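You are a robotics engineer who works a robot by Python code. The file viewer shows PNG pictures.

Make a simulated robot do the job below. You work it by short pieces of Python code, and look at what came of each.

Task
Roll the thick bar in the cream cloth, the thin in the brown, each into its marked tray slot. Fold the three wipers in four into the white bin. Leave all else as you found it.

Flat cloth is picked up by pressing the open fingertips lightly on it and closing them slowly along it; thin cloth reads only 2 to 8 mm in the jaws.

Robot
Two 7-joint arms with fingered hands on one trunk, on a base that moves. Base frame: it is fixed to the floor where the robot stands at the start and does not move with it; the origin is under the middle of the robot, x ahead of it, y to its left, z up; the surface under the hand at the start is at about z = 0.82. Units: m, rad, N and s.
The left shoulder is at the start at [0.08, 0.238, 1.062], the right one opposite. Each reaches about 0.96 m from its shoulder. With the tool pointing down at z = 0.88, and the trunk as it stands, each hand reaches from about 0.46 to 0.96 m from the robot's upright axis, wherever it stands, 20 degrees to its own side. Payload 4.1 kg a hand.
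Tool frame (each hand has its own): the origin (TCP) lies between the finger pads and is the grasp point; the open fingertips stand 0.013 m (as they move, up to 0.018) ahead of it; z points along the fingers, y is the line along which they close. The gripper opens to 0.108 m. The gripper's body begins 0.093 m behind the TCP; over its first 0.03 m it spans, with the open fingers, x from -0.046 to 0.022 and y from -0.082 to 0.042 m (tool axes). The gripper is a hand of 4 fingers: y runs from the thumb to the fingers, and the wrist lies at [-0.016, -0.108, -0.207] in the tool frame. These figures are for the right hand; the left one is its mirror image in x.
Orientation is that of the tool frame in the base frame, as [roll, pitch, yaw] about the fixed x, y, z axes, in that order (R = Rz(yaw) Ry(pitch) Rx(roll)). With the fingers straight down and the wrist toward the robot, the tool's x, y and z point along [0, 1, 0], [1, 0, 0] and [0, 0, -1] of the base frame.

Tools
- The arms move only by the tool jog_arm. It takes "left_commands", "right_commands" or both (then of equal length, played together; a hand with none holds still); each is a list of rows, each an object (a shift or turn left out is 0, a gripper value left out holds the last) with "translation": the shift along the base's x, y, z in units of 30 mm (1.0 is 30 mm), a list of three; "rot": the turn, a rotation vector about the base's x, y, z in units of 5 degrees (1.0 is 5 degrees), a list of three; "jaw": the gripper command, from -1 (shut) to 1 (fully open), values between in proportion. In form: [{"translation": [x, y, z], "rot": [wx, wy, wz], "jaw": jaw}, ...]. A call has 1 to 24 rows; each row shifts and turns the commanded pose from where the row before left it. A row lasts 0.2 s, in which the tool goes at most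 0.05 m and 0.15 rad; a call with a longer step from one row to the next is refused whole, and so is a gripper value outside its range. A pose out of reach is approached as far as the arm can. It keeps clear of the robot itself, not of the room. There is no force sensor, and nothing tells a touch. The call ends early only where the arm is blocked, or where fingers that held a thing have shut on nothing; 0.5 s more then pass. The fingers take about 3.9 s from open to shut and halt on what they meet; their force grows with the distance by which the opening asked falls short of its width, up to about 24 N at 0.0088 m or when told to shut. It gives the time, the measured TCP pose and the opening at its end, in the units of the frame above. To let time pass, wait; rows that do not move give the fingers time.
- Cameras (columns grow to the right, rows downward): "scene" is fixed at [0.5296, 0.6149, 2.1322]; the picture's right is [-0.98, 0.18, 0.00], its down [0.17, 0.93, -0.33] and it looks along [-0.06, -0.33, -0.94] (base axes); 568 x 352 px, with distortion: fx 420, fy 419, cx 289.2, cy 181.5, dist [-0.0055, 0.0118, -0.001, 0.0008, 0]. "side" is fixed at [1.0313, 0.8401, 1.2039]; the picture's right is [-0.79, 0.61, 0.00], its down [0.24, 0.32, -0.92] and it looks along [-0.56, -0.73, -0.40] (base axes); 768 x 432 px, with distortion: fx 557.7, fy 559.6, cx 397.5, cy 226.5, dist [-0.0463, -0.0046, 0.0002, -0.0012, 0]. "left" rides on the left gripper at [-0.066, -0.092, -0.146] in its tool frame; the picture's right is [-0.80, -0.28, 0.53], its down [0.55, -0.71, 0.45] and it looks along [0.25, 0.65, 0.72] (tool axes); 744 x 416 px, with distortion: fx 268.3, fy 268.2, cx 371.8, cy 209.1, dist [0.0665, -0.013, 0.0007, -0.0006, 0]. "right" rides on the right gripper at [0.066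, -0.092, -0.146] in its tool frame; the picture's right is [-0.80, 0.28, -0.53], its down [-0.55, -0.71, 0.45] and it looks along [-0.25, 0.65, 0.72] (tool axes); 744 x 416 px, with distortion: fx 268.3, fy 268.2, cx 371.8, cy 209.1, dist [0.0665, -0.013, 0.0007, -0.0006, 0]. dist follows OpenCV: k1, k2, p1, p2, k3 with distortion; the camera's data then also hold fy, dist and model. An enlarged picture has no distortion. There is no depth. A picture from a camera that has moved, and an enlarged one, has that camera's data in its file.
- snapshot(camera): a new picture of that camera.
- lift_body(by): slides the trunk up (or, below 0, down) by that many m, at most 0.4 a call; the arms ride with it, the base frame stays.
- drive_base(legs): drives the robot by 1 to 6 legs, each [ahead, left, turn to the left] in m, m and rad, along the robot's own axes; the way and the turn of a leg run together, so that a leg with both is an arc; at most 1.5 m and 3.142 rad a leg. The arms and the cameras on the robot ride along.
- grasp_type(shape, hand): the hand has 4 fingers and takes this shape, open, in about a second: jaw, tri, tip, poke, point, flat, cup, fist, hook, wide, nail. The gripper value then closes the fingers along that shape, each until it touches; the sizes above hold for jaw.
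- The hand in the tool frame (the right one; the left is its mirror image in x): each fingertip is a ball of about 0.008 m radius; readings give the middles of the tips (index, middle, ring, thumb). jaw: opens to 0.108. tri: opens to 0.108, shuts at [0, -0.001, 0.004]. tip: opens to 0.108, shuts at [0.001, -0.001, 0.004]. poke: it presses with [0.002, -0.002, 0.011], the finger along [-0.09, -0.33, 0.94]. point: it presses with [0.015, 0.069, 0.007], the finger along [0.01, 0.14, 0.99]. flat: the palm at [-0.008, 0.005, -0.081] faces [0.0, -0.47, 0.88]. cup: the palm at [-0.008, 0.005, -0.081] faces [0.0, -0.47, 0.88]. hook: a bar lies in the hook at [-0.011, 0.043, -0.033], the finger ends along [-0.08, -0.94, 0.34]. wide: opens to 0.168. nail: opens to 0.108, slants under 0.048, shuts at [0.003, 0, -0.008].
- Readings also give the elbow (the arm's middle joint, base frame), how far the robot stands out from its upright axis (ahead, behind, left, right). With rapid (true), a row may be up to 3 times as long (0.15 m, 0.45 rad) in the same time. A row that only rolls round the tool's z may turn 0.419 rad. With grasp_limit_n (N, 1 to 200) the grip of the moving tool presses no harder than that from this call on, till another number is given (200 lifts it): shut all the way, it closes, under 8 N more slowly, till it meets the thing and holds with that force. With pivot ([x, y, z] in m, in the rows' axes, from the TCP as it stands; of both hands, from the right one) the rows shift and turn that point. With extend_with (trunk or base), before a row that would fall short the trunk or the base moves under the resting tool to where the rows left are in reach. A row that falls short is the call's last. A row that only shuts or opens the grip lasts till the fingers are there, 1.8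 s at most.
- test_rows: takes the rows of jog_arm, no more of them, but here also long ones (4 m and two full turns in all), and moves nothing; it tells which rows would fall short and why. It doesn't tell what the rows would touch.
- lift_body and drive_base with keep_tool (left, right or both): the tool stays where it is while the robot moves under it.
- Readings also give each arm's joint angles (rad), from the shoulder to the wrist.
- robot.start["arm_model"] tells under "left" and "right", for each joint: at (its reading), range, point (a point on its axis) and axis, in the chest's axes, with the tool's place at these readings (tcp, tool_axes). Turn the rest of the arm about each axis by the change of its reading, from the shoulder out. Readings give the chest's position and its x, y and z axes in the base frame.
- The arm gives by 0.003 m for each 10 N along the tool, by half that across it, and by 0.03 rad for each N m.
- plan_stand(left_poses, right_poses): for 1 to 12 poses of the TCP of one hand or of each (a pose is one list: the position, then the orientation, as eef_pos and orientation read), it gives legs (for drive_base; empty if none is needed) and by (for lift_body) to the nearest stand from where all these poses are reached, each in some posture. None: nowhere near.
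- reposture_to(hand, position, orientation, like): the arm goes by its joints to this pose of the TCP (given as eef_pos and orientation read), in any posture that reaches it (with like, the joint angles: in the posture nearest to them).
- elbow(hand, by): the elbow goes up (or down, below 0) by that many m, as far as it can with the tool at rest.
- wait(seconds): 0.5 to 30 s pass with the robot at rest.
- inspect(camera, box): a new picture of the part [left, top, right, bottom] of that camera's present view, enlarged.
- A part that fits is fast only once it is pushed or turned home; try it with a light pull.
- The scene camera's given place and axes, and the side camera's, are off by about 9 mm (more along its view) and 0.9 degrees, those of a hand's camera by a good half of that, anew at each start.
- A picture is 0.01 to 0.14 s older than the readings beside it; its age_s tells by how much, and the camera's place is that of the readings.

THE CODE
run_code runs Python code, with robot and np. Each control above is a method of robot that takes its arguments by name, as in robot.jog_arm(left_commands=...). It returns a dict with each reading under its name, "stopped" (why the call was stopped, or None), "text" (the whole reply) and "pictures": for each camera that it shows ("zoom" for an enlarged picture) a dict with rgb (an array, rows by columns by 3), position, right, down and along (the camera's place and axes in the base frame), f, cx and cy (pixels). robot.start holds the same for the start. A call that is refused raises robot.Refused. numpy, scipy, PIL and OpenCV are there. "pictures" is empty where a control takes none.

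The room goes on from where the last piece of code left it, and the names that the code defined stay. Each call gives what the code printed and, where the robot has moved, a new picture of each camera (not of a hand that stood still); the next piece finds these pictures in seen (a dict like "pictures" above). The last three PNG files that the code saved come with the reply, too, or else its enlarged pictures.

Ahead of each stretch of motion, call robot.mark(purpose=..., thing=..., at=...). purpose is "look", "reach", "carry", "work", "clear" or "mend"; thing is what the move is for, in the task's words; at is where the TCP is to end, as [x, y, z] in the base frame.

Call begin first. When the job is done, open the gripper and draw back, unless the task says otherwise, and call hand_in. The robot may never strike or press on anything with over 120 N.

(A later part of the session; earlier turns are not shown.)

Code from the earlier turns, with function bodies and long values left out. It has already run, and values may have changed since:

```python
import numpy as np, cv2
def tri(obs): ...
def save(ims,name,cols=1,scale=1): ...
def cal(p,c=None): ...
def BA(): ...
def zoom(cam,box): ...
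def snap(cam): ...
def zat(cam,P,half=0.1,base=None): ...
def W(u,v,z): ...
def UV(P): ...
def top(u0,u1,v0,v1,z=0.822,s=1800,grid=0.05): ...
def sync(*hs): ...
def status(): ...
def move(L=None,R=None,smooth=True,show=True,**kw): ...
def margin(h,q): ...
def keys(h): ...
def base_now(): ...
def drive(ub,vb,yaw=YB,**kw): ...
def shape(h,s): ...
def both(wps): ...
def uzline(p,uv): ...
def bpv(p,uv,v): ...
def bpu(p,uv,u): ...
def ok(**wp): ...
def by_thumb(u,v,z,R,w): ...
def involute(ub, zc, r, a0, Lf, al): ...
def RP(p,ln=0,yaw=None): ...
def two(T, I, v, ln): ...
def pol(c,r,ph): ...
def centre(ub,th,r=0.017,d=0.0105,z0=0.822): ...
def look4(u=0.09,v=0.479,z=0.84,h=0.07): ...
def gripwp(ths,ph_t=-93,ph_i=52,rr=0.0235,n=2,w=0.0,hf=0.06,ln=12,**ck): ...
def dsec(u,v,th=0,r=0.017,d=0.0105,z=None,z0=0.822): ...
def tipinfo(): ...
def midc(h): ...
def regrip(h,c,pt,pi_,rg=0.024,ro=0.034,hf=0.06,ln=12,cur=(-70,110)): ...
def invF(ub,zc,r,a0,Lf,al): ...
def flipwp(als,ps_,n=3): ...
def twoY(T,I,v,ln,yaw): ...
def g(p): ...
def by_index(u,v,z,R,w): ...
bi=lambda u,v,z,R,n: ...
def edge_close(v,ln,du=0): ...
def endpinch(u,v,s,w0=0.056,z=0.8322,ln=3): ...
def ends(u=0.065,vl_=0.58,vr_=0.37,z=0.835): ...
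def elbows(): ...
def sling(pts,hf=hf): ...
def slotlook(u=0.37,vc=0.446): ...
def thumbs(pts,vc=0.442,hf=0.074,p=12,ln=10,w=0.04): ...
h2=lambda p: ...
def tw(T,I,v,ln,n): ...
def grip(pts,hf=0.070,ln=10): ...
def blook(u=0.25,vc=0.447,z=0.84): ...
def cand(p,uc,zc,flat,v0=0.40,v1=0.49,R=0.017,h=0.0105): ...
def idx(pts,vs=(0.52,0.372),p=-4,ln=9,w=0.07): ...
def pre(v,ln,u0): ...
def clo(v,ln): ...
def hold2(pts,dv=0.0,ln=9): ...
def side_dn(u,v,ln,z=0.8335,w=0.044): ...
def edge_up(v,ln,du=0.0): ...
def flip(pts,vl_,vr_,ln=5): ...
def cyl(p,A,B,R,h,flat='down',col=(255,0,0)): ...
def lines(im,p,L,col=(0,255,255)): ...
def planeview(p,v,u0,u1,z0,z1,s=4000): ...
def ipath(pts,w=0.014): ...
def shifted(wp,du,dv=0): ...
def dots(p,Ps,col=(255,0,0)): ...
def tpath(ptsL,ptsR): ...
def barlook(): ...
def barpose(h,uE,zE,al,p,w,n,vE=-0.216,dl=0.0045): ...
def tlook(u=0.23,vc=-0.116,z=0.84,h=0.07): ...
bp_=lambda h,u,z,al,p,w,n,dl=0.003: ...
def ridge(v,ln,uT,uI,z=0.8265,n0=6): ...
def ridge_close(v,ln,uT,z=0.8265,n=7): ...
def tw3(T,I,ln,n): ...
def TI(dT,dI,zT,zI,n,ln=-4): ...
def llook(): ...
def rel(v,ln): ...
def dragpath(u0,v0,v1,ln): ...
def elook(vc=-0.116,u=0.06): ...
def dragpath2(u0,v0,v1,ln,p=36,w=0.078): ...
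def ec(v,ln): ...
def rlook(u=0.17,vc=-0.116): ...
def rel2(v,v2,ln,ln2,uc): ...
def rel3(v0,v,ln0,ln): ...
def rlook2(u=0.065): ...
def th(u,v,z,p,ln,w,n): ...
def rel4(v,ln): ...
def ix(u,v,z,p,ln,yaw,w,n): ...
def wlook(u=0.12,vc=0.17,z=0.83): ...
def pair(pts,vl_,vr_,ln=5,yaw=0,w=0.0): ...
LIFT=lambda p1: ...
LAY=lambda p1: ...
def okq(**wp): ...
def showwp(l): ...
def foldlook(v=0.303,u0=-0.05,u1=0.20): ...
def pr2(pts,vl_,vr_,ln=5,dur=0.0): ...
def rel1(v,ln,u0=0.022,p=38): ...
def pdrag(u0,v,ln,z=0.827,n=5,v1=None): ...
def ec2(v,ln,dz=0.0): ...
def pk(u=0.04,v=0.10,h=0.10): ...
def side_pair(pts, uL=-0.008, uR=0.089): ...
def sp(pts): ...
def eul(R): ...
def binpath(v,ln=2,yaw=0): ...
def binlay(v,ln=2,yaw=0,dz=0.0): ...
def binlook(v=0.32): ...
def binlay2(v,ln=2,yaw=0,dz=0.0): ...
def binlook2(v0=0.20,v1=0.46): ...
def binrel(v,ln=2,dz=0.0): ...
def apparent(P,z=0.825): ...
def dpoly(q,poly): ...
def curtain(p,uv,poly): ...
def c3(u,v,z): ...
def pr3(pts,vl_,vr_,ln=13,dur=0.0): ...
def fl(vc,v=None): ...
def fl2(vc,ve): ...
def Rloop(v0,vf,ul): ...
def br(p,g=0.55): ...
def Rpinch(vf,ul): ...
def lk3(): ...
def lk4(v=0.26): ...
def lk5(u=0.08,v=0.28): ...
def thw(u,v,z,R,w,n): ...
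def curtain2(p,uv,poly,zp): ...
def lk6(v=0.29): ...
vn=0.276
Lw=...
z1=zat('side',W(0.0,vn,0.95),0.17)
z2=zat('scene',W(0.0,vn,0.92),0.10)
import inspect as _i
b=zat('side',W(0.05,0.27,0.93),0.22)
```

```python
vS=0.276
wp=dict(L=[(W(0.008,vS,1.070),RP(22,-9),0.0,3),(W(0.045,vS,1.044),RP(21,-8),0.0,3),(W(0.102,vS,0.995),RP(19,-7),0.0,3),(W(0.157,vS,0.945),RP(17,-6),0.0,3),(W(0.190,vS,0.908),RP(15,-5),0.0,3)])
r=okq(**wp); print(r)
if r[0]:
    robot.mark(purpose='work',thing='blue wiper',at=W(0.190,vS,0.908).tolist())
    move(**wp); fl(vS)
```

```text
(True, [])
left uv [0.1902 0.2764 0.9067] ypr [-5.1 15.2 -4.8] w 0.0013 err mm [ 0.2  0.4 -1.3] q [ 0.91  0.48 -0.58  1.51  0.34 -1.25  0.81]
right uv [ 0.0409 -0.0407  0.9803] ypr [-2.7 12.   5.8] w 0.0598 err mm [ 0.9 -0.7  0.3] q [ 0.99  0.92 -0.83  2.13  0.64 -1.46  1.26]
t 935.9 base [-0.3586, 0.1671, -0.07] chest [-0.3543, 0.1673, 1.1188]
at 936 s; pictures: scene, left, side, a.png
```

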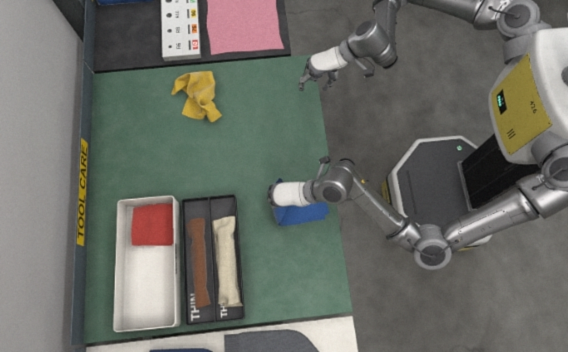

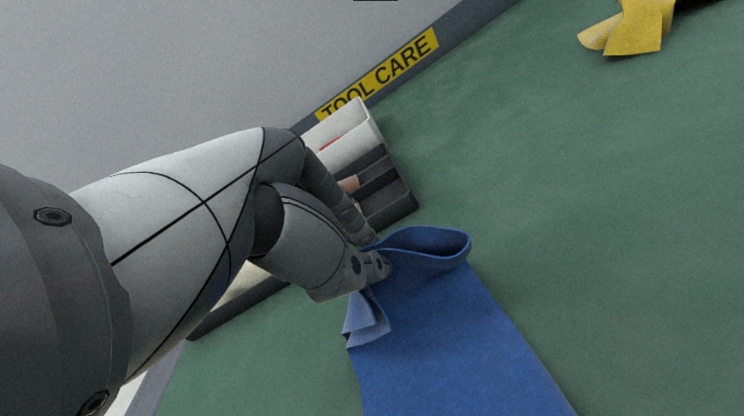

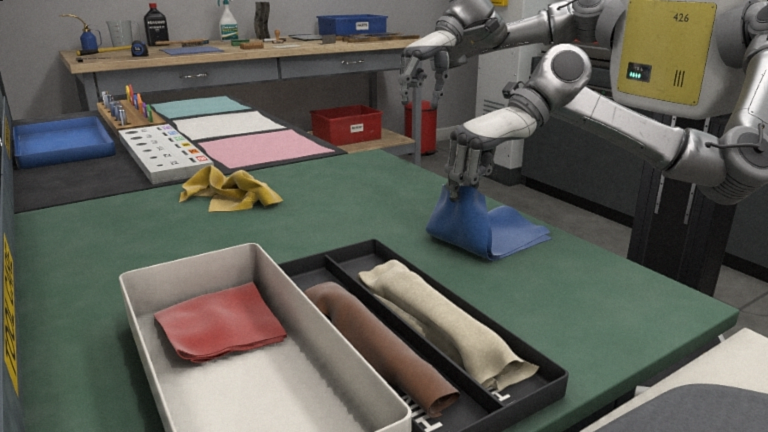

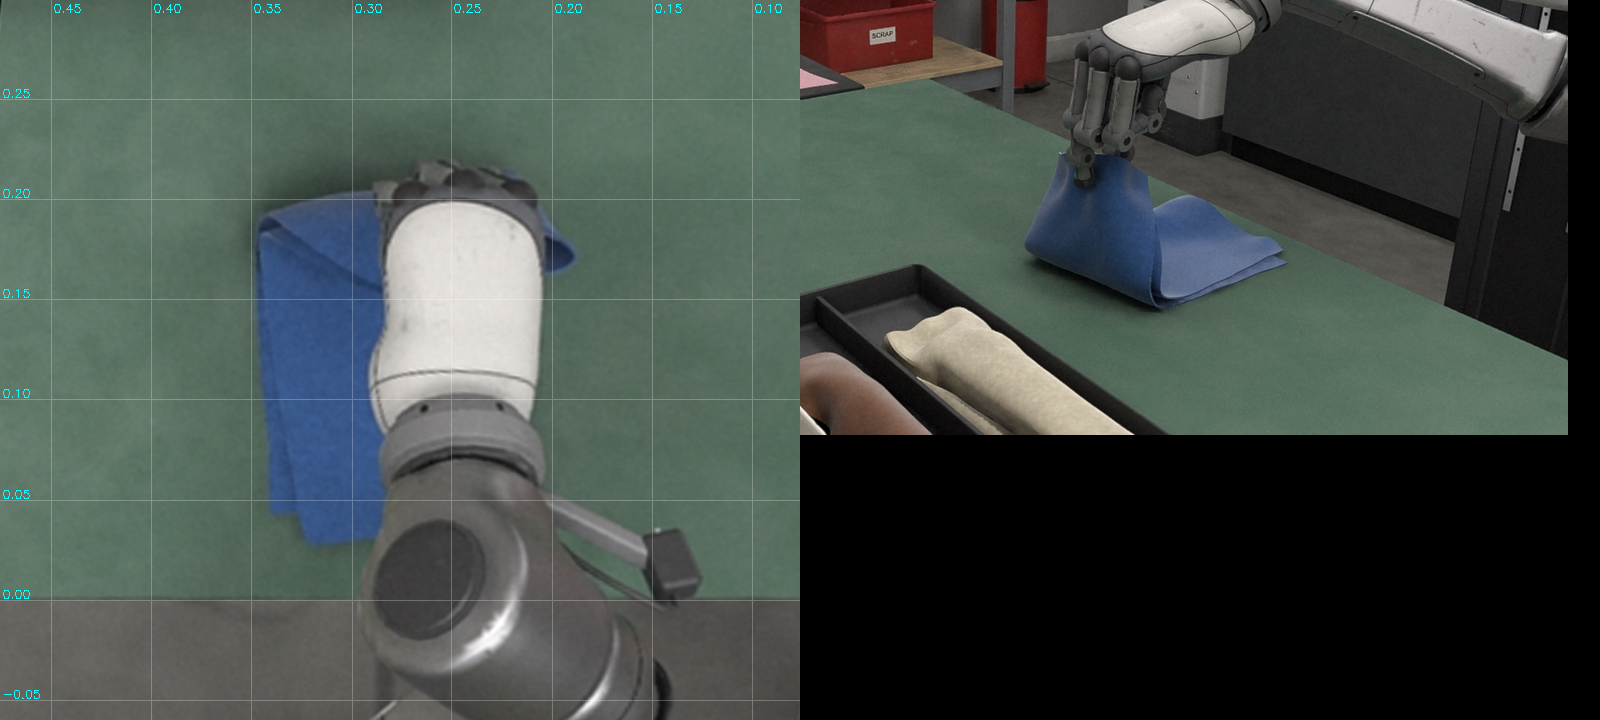

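```python
wp=dict(L=[(W(0.160,0.276,0.914),RP(21,-5),0.0,2),(W(0.122,0.275,0.911),RP(29,-4),0.0,2),(W(0.085,0.274,0.893),RP(36,-3),0.0,3)])
r=okq(**wp); print(r)
if r[0]:
    robot.mark(purpose='work',thing='blue wiper',at=W(0.052,0.273,0.85).tolist())
    move(**wp)
    z1=zat('side',W(0.10,0.28,0.85),0.08); zl=zoom('left',[200,130,600,416]); a=top(-0.04,0.24,0.13,0.42,0.825,2400,0.05)
    save([br(z1,0.7),br(zl,0.7),br({'rgb':a},0.8)],'a.png',2)
```

```text
(True, [])
left uv [0.0847 0.2745 0.8929] ypr [-5.8 36.  -2.4] w 0.0013 err mm [-0.3  0.5 -0.1] q [ 0.54  0.5  -0.63  1.93 -0.21 -1.13  1.  ]
right uv [ 0.0409 -0.0406  0.9806] ypr [-2.7 12.   5.8] w 0.0598 err mm [ 0.9 -0.6  0.6] q [ 0.99  0.92 -0.83  2.13  0.64 -1.46  1.26]
t 937.9 base [-0.3586, 0.1671, -0.07] chest [-0.3551, 0.1675, 1.1193]
at 938 s; pictures: scene, left, side, a.png
```

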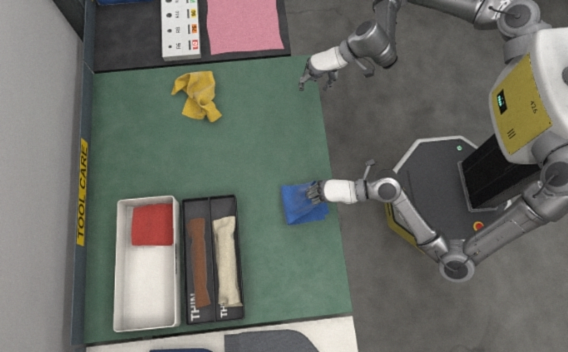

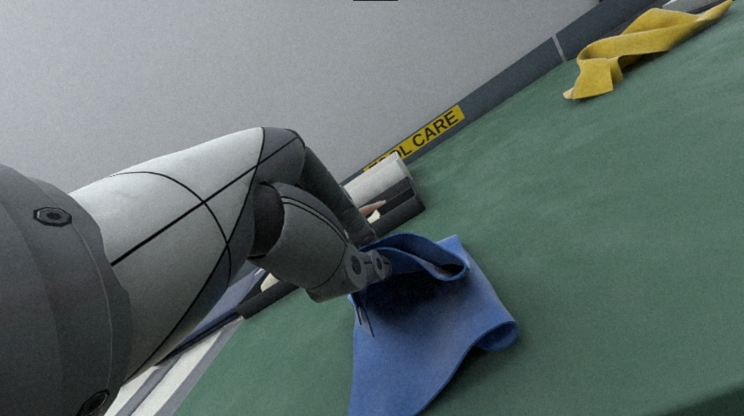

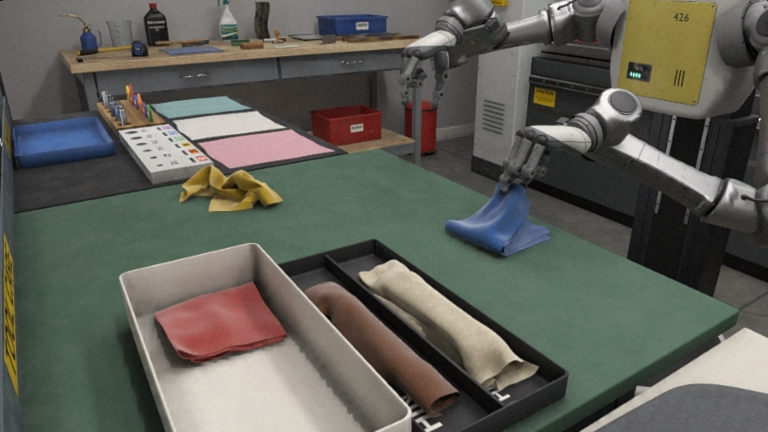

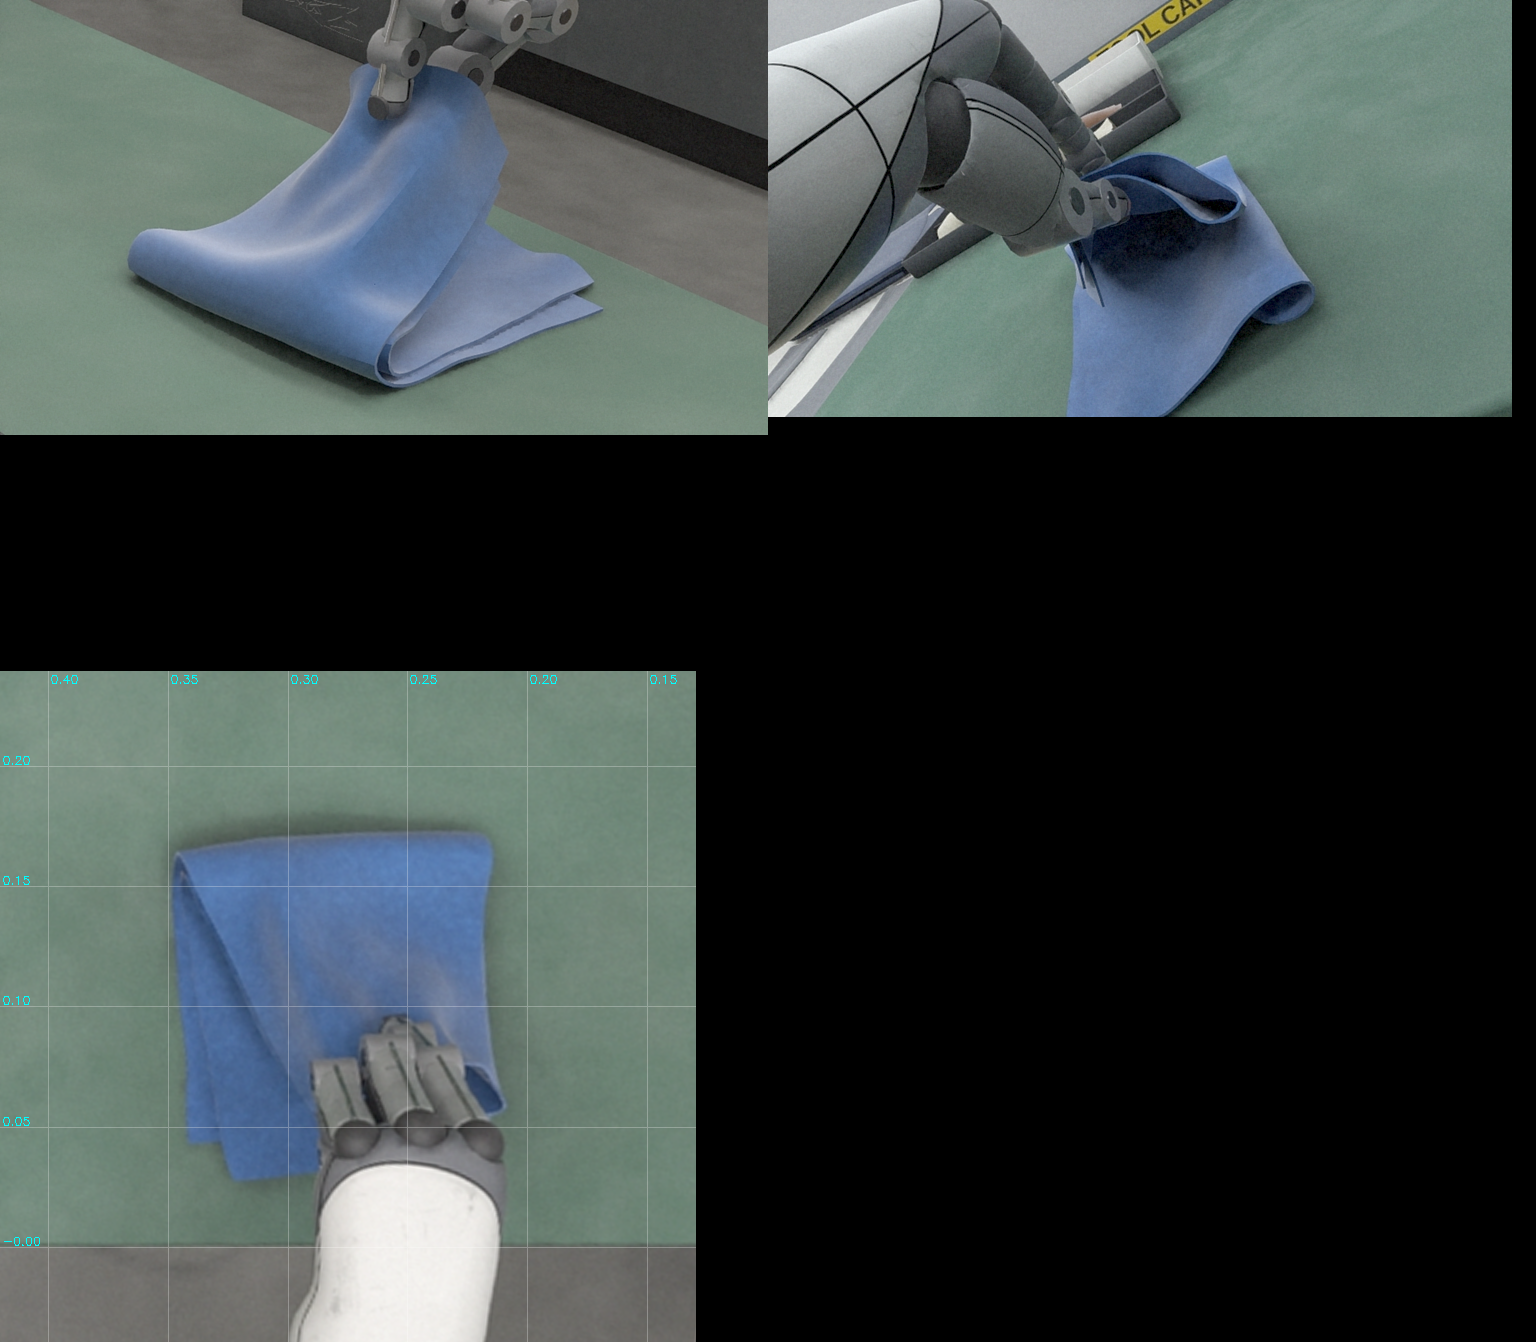

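```python
z2=zat('side',W(0.07,0.30,0.865),0.05); zl2=zoom('left',[300,230,460,370])
save([br(z2,0.6),br(zl2,0.5)],'a.png',2)
for a_,b_ in [((505,152),(320,292)),((500,188),(335,305)),((505,152),(335,305)),((500,188),(320,292))]:
    X,e=tri([(cal(z1),a_),(cal(zl),b_)]); print(UV(X).round(4),np.round(e,4))
print('loop lower right', np.round(bpv(zl,(535,297),0.832),3) if 'bpv' in globals() else None)
```

```text
[0.0529 0.293  0.8711] [0.0009 0.0009]
[0.0574 0.2951 0.8586] [0.002 0.002]
[0.0461 0.2873 0.8677] [0.0006 0.0006]
[0.0646 0.3012 0.8625] [0.0024 0.0024]
loop lower right [ 17.7     0.832 -16.904]
at 938 s; pictures: a.png
```

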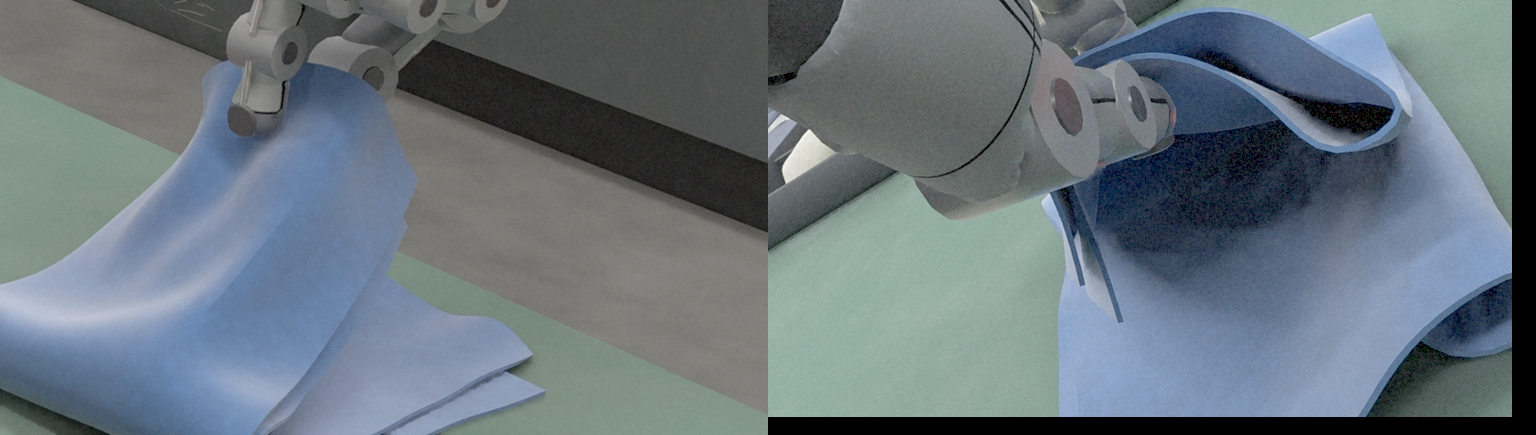

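```python
wp=dict(L=[(W(0.066,0.294,0.875),RP(38,-2),0.0,2),(W(0.055,0.294,0.859),RP(39,0),0.0,2),(W(0.051,0.269,0.846),RP(39,0),0.0,3)])
r=okq(**wp); print(r)
def lk7(v=0.275,u=0.09):
    z1=zat('side',W(u,v+0.01,0.84),0.07); zl=zoom('left',[200,130,600,416]); a=top(u-0.13,u+0.13,v-0.14,v+0.14,0.828,2400,0.05)
    save([br(z1,0.7),br(zl,0.7)],'a.png',2); save([br({'rgb':a},0.8)],'b.png'); return z1,zl
if r[0]:
    move(**wp); z1,zl=lk7()
```

```text
(True, [])
left uv [0.0508 0.2684 0.8453] ypr [-3.9 39.1 -0.2] w 0.0013 err mm [-0.3 -0.6 -0.7] q [ 0.4   0.45 -0.68  1.93 -0.45 -1.08  1.05]
right uv [ 0.0409 -0.0407  0.9803] ypr [-2.7 12.   5.8] w 0.0598 err mm [ 0.9 -0.7  0.3] q [ 0.99  0.92 -0.83  2.13  0.64 -1.46  1.26]
t 940.4 base [-0.3586, 0.1671, -0.07] chest [-0.3552, 0.1673, 1.1184]
at 940 s; pictures: scene, left, side, a.png, b.png
```

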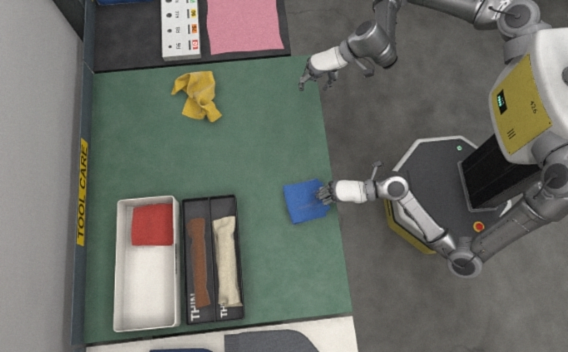

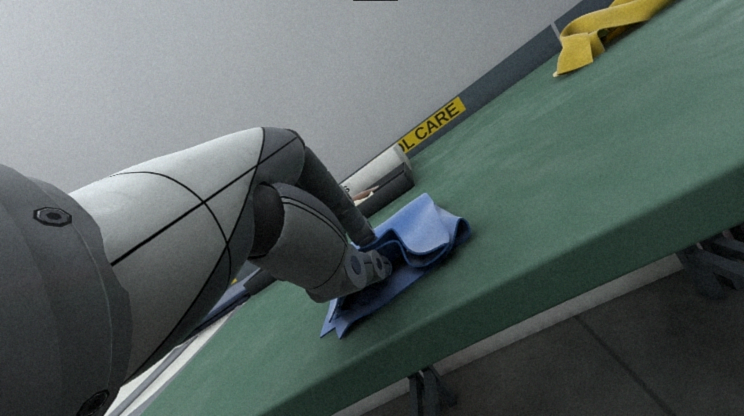

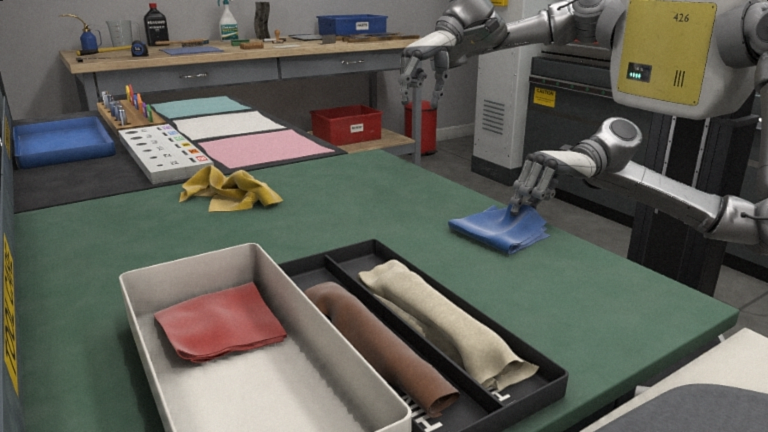

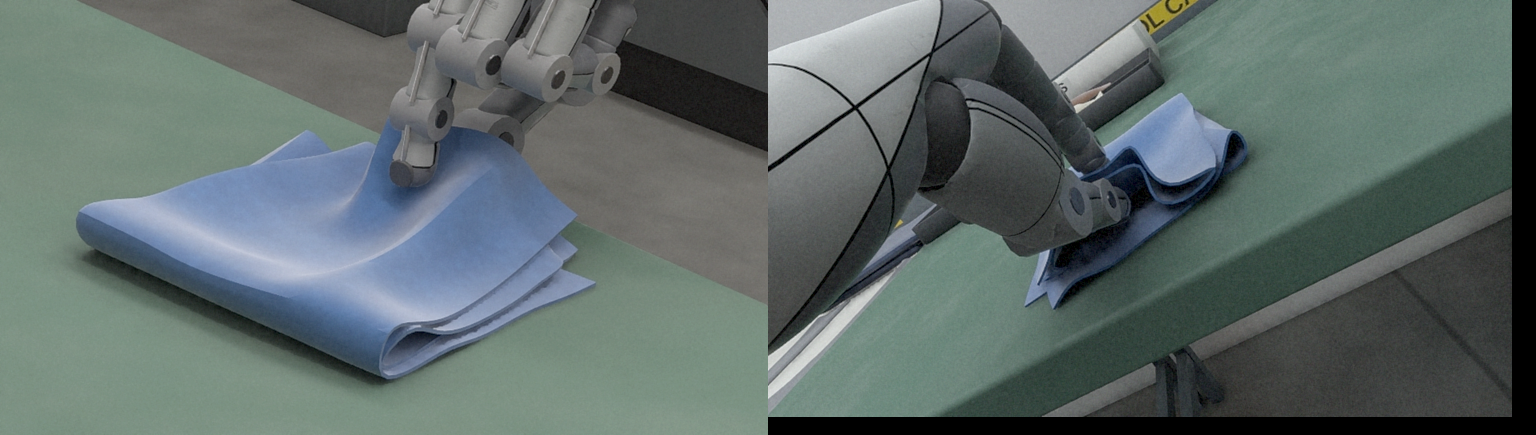

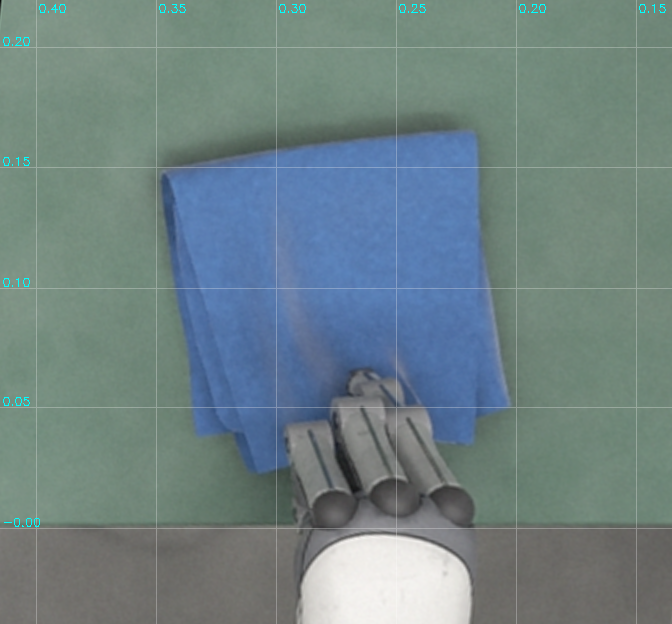

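```python
vB=0.269
wp=dict(L=[th(0.052,vB,0.8385,39,0,0.014,3),th(0.014,vB,0.839,38,-2,0.048,5),ix(0.070,vB,0.858,38,-6,0,0.078,5)])
r=okq(**wp); print(r)
if r[0]:
    robot.mark(purpose='clear',thing='blue wiper',at=wp['L'][-1][0].tolist())
    move(**wp); tipinfo(); z1,zl=lk7()
```

```text
(True, [])
left uv [0.0286 0.2701 0.8396] ypr [-7.4 38.7 -4.9] w 0.0535 err mm [-1.7  0.9  8. ] q [ 0.34  0.48 -0.66  1.99 -0.4  -1.    1.08]
right uv [ 0.04   -0.0405  0.9807] ypr [-2.7 12.1  5.8] w 0.0598 err mm [-0.  -0.5  0.7] q [ 0.99  0.92 -0.83  2.13  0.64 -1.46  1.26]
t 943.6 base [-0.3586, 0.1672, -0.07] chest [-0.3576, 0.1675, 1.1193]
left idx [0.0603 0.2693 0.8595] th [0.0131 0.271  0.8283] dist 56.6 mid [0.0367 0.2702 0.8439]
right idx [ 0.0773 -0.0403  0.9843] th [ 0.0034 -0.044   0.9691] dist 75.5 mid [ 0.0403 -0.0422  0.9767]
at 944 s; pictures: scene, left, side, a.png, b.png
```

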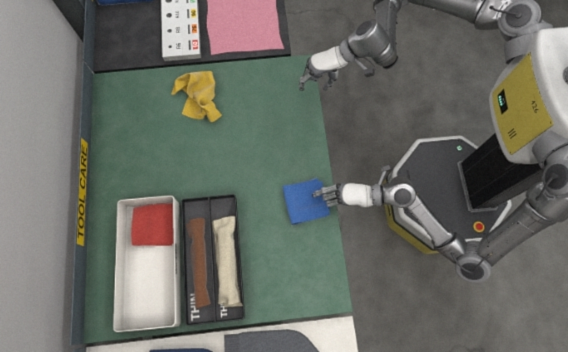

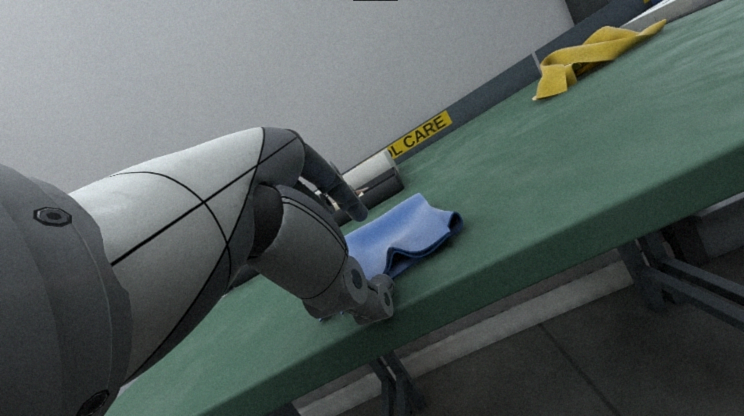

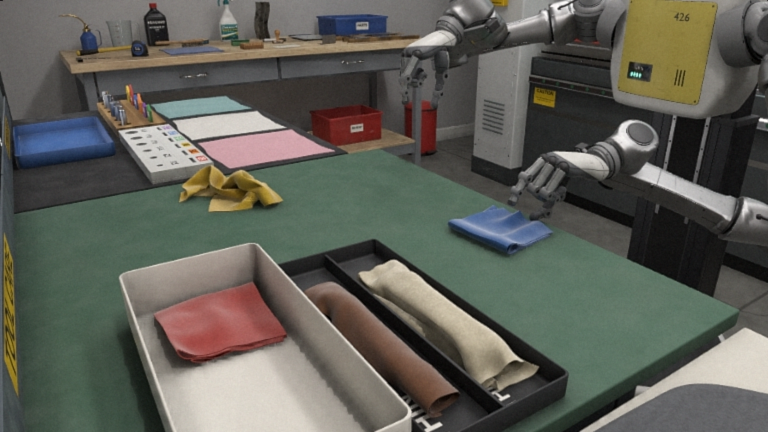

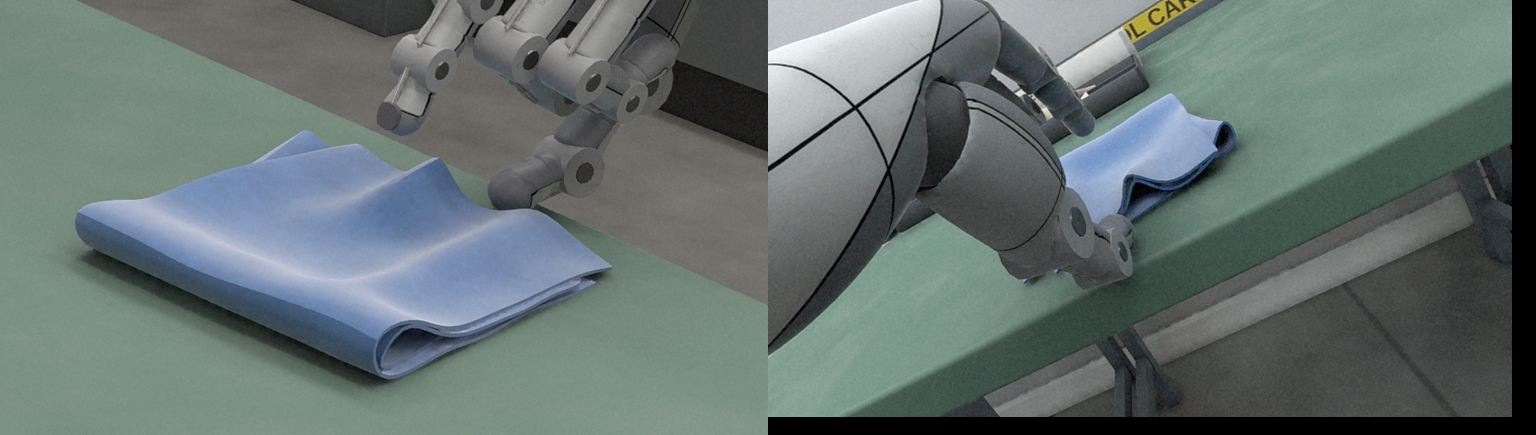

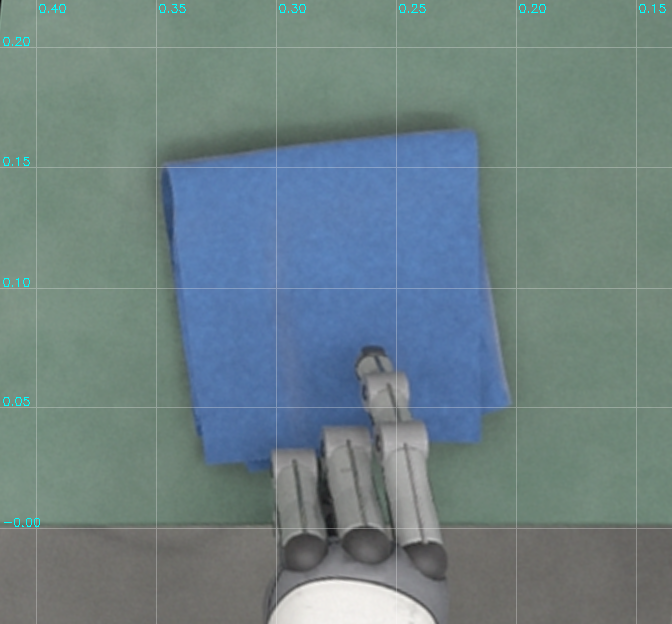

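```python
X,e=tri([(cal(z1),(437,158)),(cal(zl),(362,176))]); print('ridge',UV(X).round(4),e)
sync('left')
wp=dict(L=[ix(0.062,0.272,0.866,32,-6,0,0.058,2),ix(0.060,0.277,0.852,16,-6,0,0.078,5)])
r=okq(**wp); print(r)
if r[0]:
    robot.mark(purpose='reach',thing='blue wiper',at=wp['L'][-1][0].tolist())
    move(**wp); tipinfo(); z1,zl=lk7()
```

```text
ridge [0.0376 0.2552 0.8415] [0.0018389002347391065, 0.0018389002347390382]
(True, [])
left uv [0.0156 0.2769 0.8339] ypr [-5.7 15.6 -5.9] w 0.0792 err mm [ 2.2 -0.7 -8.4] q [ 0.5   0.55 -0.63  2.08  0.12 -1.4   0.96]
right uv [ 0.0409 -0.0406  0.9806] ypr [-2.7 12.   5.8] w 0.0598 err mm [ 0.9 -0.6  0.6] q [ 0.99  0.92 -0.83  2.13  0.64 -1.46  1.26]
t 945.8 base [-0.3586, 0.1672, -0.07] chest [-0.3551, 0.1674, 1.1193]
left idx [0.0612 0.2769 0.8418] th [-0.0288  0.2825  0.8174] dist 93.4 mid [0.0162 0.2797 0.8296]
right idx [ 0.0782 -0.0404  0.9842] th [ 0.0043 -0.044   0.969 ] dist 75.5 mid [ 0.0412 -0.0422  0.9766]
at 946 s; pictures: scene, left, side, a.png, b.png
```

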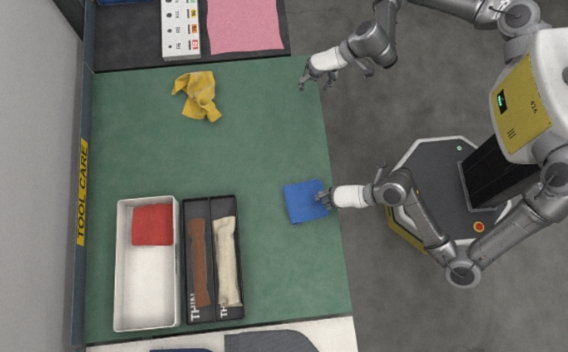

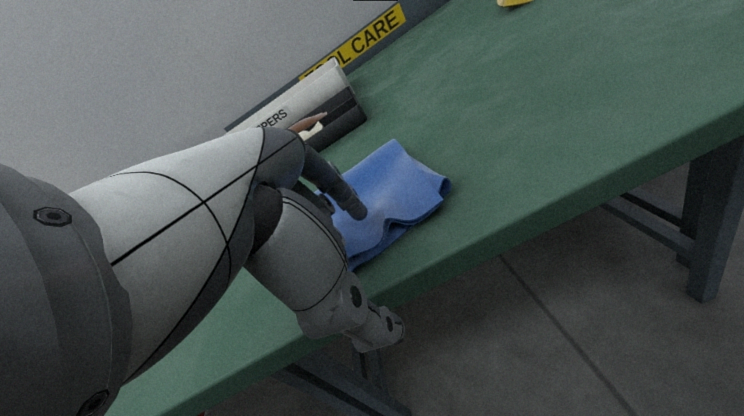

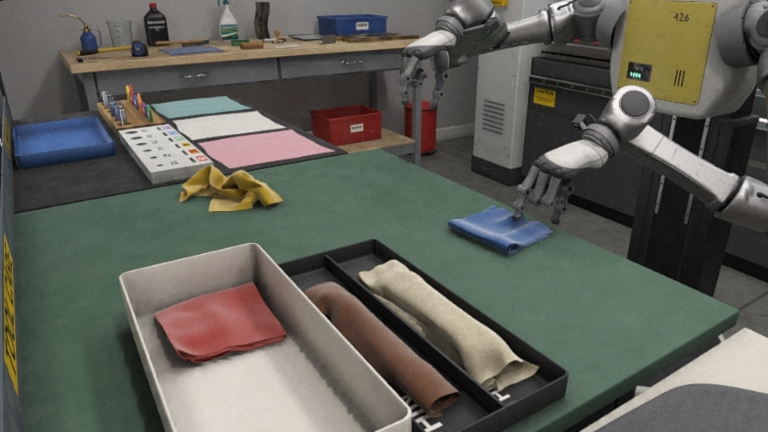

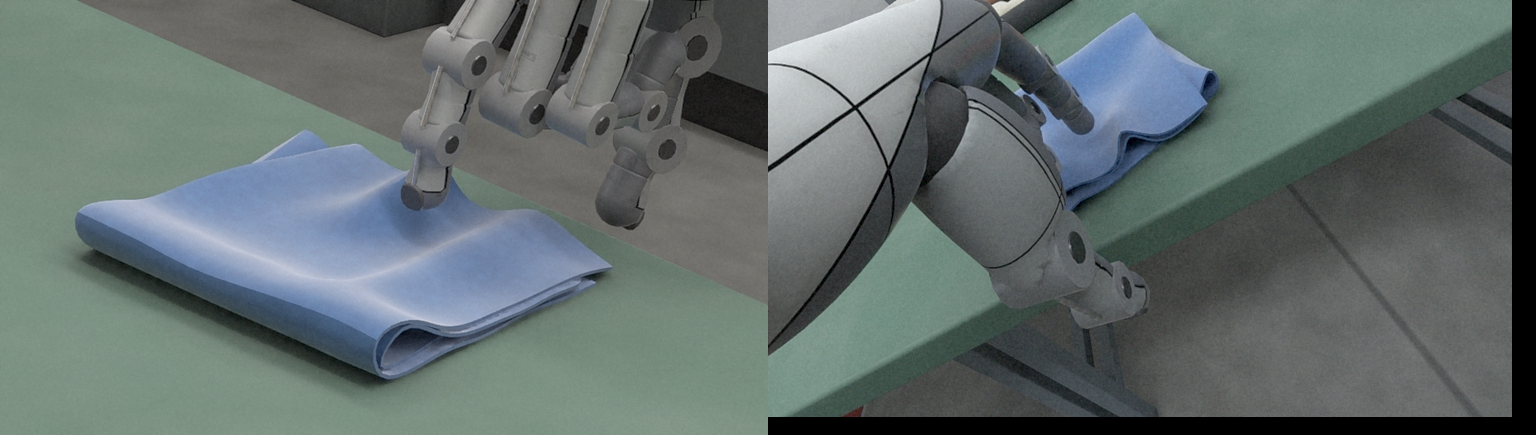

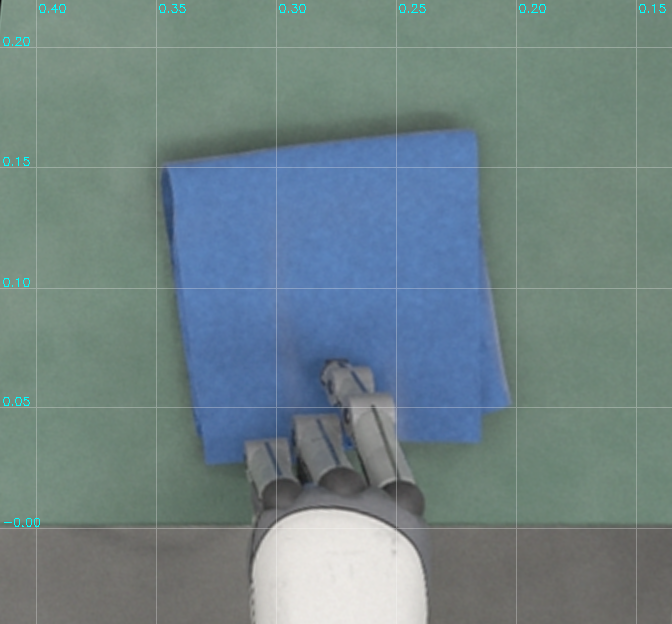

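```python
sync('left')
vB=0.272
wp=dict(L=[ix(0.059,vB,0.833,18,-6,0,0.078,2),ix(0.030,vB,0.8325,30,-6,0,0.078,3),ix(0.007,vB,0.8325,38,-6,0,0.078,3),ix(0.001,vB,0.8325,40,-6,0,0.078,2)])
r=okq(**wp); print(r)
if r[0]:
    robot.mark(purpose='work',thing='blue wiper',at=wp['L'][-1][0].tolist())
    move(**wp); tipinfo(); z1,zl=lk7(0.275,0.03)
```

```text
(True, [])
left uv [-0.0384  0.2718  0.8043] ypr [-7.8 40.1 -4.5] w 0.0794 err mm [-0.8 -0.5 -0.4] q [ 0.15  0.5  -0.7   2.08 -0.59 -0.94  1.15]
right uv [ 0.0408 -0.0406  0.9804] ypr [-2.7 12.   5.8] w 0.0598 err mm [ 0.8 -0.6  0.4] q [ 0.99  0.92 -0.83  2.13  0.64 -1.46  1.26]
t 948.2 base [-0.3586, 0.1671, -0.07] chest [-0.3559, 0.1675, 1.1195]
left idx [0.0011 0.2719 0.8319] th [-0.072   0.2774  0.7709] dist 95.4 mid [-0.0354  0.2746  0.8014]
right idx [ 0.0781 -0.0404  0.984 ] th [ 0.0042 -0.044   0.9688] dist 75.5 mid [ 0.0412 -0.0422  0.9764]
at 948 s; pictures: scene, left, side, a.png, b.png
```

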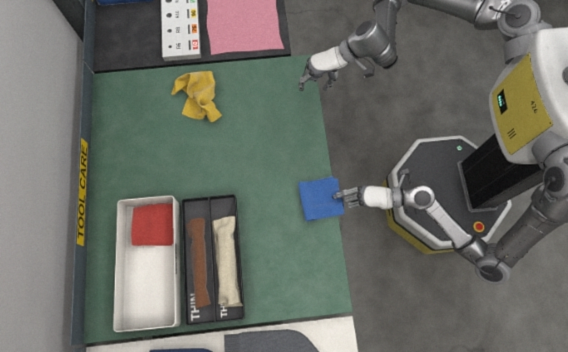

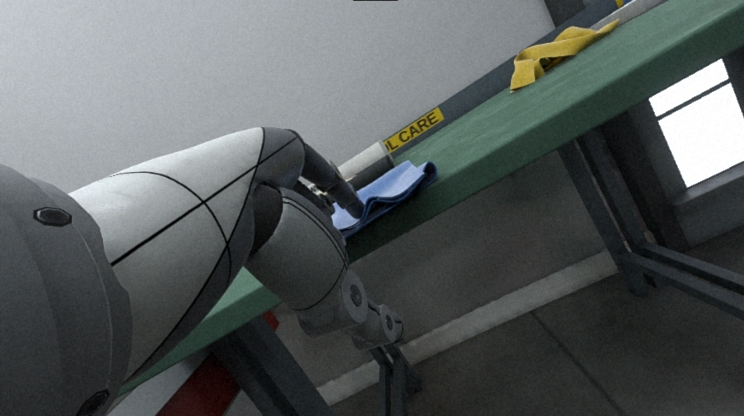

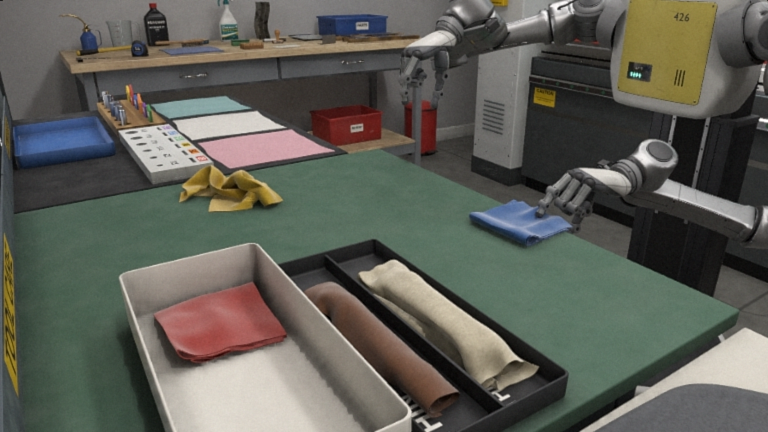

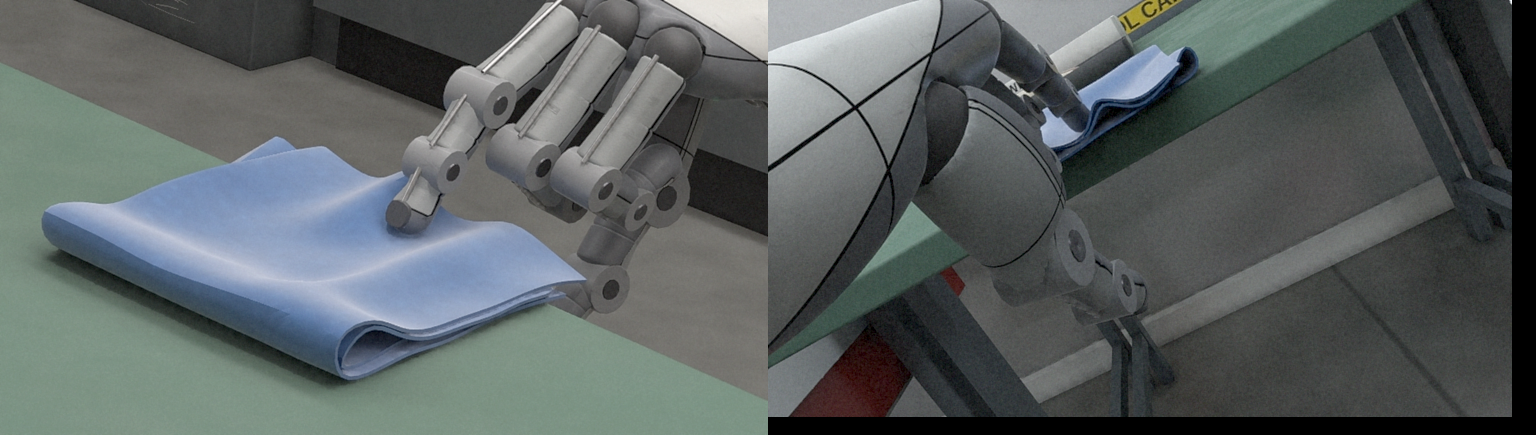

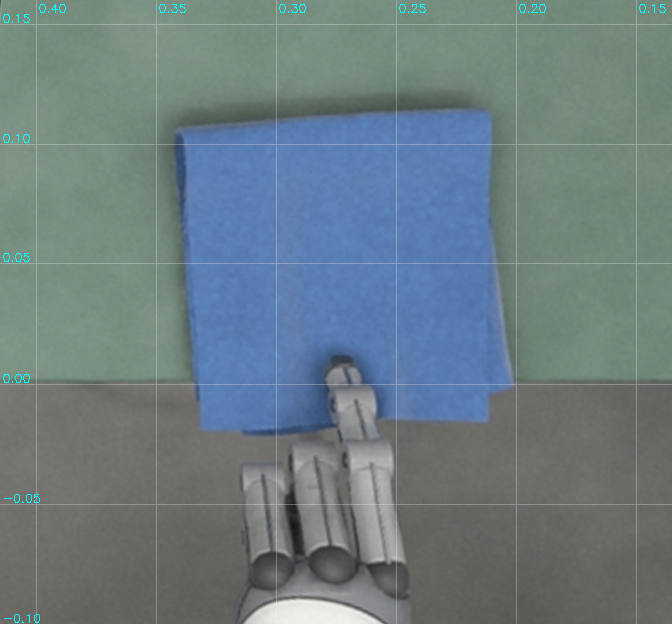

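```python
wp=dict(L=[ix(0.003,vB,0.843,40,-6,0,0.078,2),ix(0.013,vB+0.001,0.842,40,-6,0,0.078,2),ix(0.013,vB+0.001,0.8322,40,-6,0,0.078,2),ix(-0.001,vB+0.001,0.8322,40,-6,0,0.078,3)])
r=okq(**wp); print(r)
if r[0]:
    move(**wp); tipinfo(); z1,zl=lk7(0.275,0.03)
```

```text
(True, [])
left uv [-0.0403  0.2733  0.8042] ypr [-7.8 40.  -4.5] w 0.081 err mm [-0.7 -0.  -0.2] q [ 0.14  0.5  -0.7   2.09 -0.59 -0.94  1.14]
right uv [ 0.0408 -0.0405  0.9803] ypr [-2.7 12.   5.8] w 0.0598 err mm [ 0.8 -0.5  0.3] q [ 0.99  0.92 -0.83  2.13  0.64 -1.46  1.26]
t 950.4 base [-0.3586, 0.1671, -0.07] chest [-0.3558, 0.1676, 1.1187]
left idx [-0.0021  0.2731  0.8309] th [-0.074   0.2789  0.7709] dist 93.8 mid [-0.038   0.276   0.8009]
right idx [ 0.0781 -0.0403  0.9839] th [ 0.0042 -0.0439  0.9687] dist 75.5 mid [ 0.0412 -0.0421  0.9763]
at 951 s; pictures: scene, side, a.png, b.png
```

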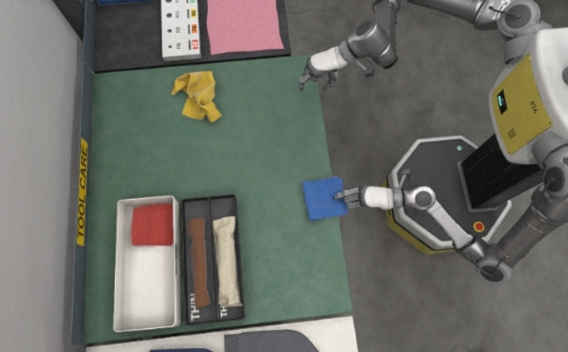

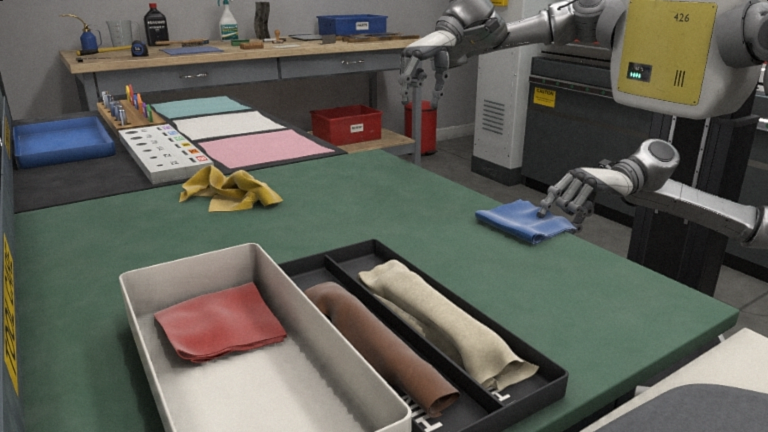

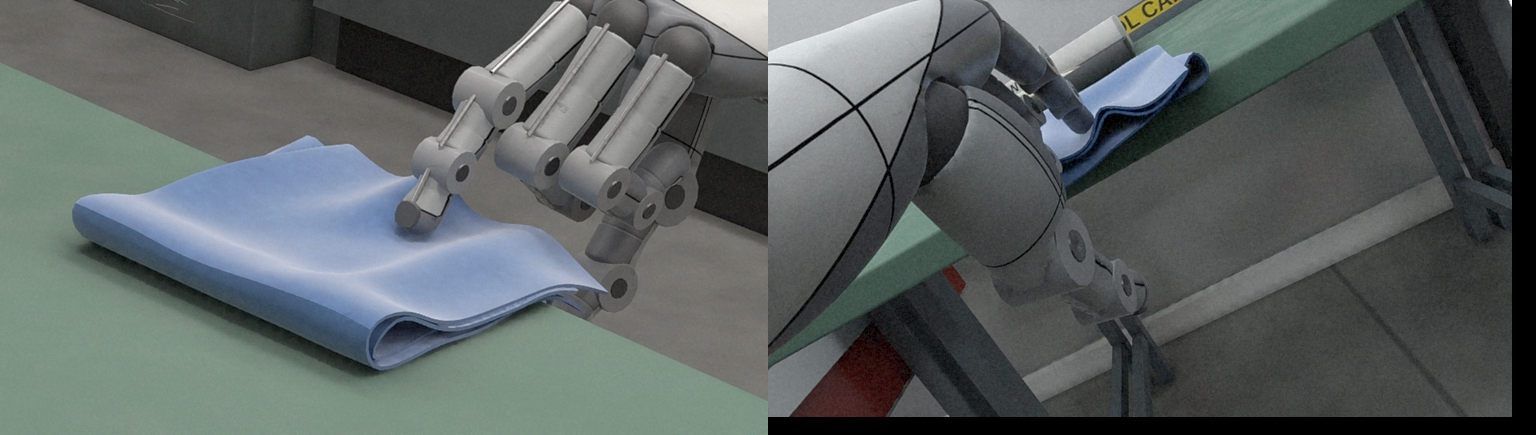

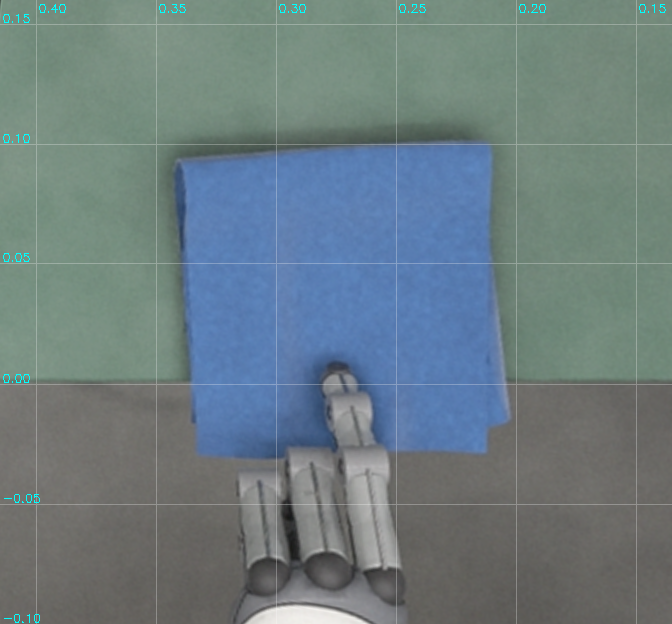

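```python
vB=0.273
wp=dict(L=ec2(vB,-6,0.004))
r=okq(**wp); print(r)
if r[0]:
    robot.mark(purpose='reach',thing='blue wiper',at=wp['L'][-2][0].tolist())
    move(**wp); tipinfo(); z1,zl=lk7(0.275,0.03)
```

```text
(True, [])
left uv [-0.0087  0.2729  0.8329] ypr [-8.6 55.3 -3.3] w 0.0293 err mm [-0.7 -0.  -0.1] q [ 0.08  0.35 -0.53  1.92 -0.96 -0.58  1.29]
right uv [ 0.0408 -0.0407  0.9803] ypr [-2.7 12.   5.8] w 0.0598 err mm [ 0.8 -0.7  0.3] q [ 0.99  0.92 -0.83  2.13  0.64 -1.46  1.26]
t 954.9 base [-0.3586, 0.1671, -0.07] chest [-0.3558, 0.1673, 1.1189]
left idx [0.0121 0.2723 0.8563] th [-0.0128  0.2716  0.8225] dist 42.0 mid [-4.000e-04  2.720e-01  8.394e-01]
right idx [ 0.0781 -0.0405  0.9839] th [ 0.0042 -0.0441  0.9687] dist 75.5 mid [ 0.0412 -0.0423  0.9763]
at 957 s; pictures: scene, left, side, a.png, b.png
```

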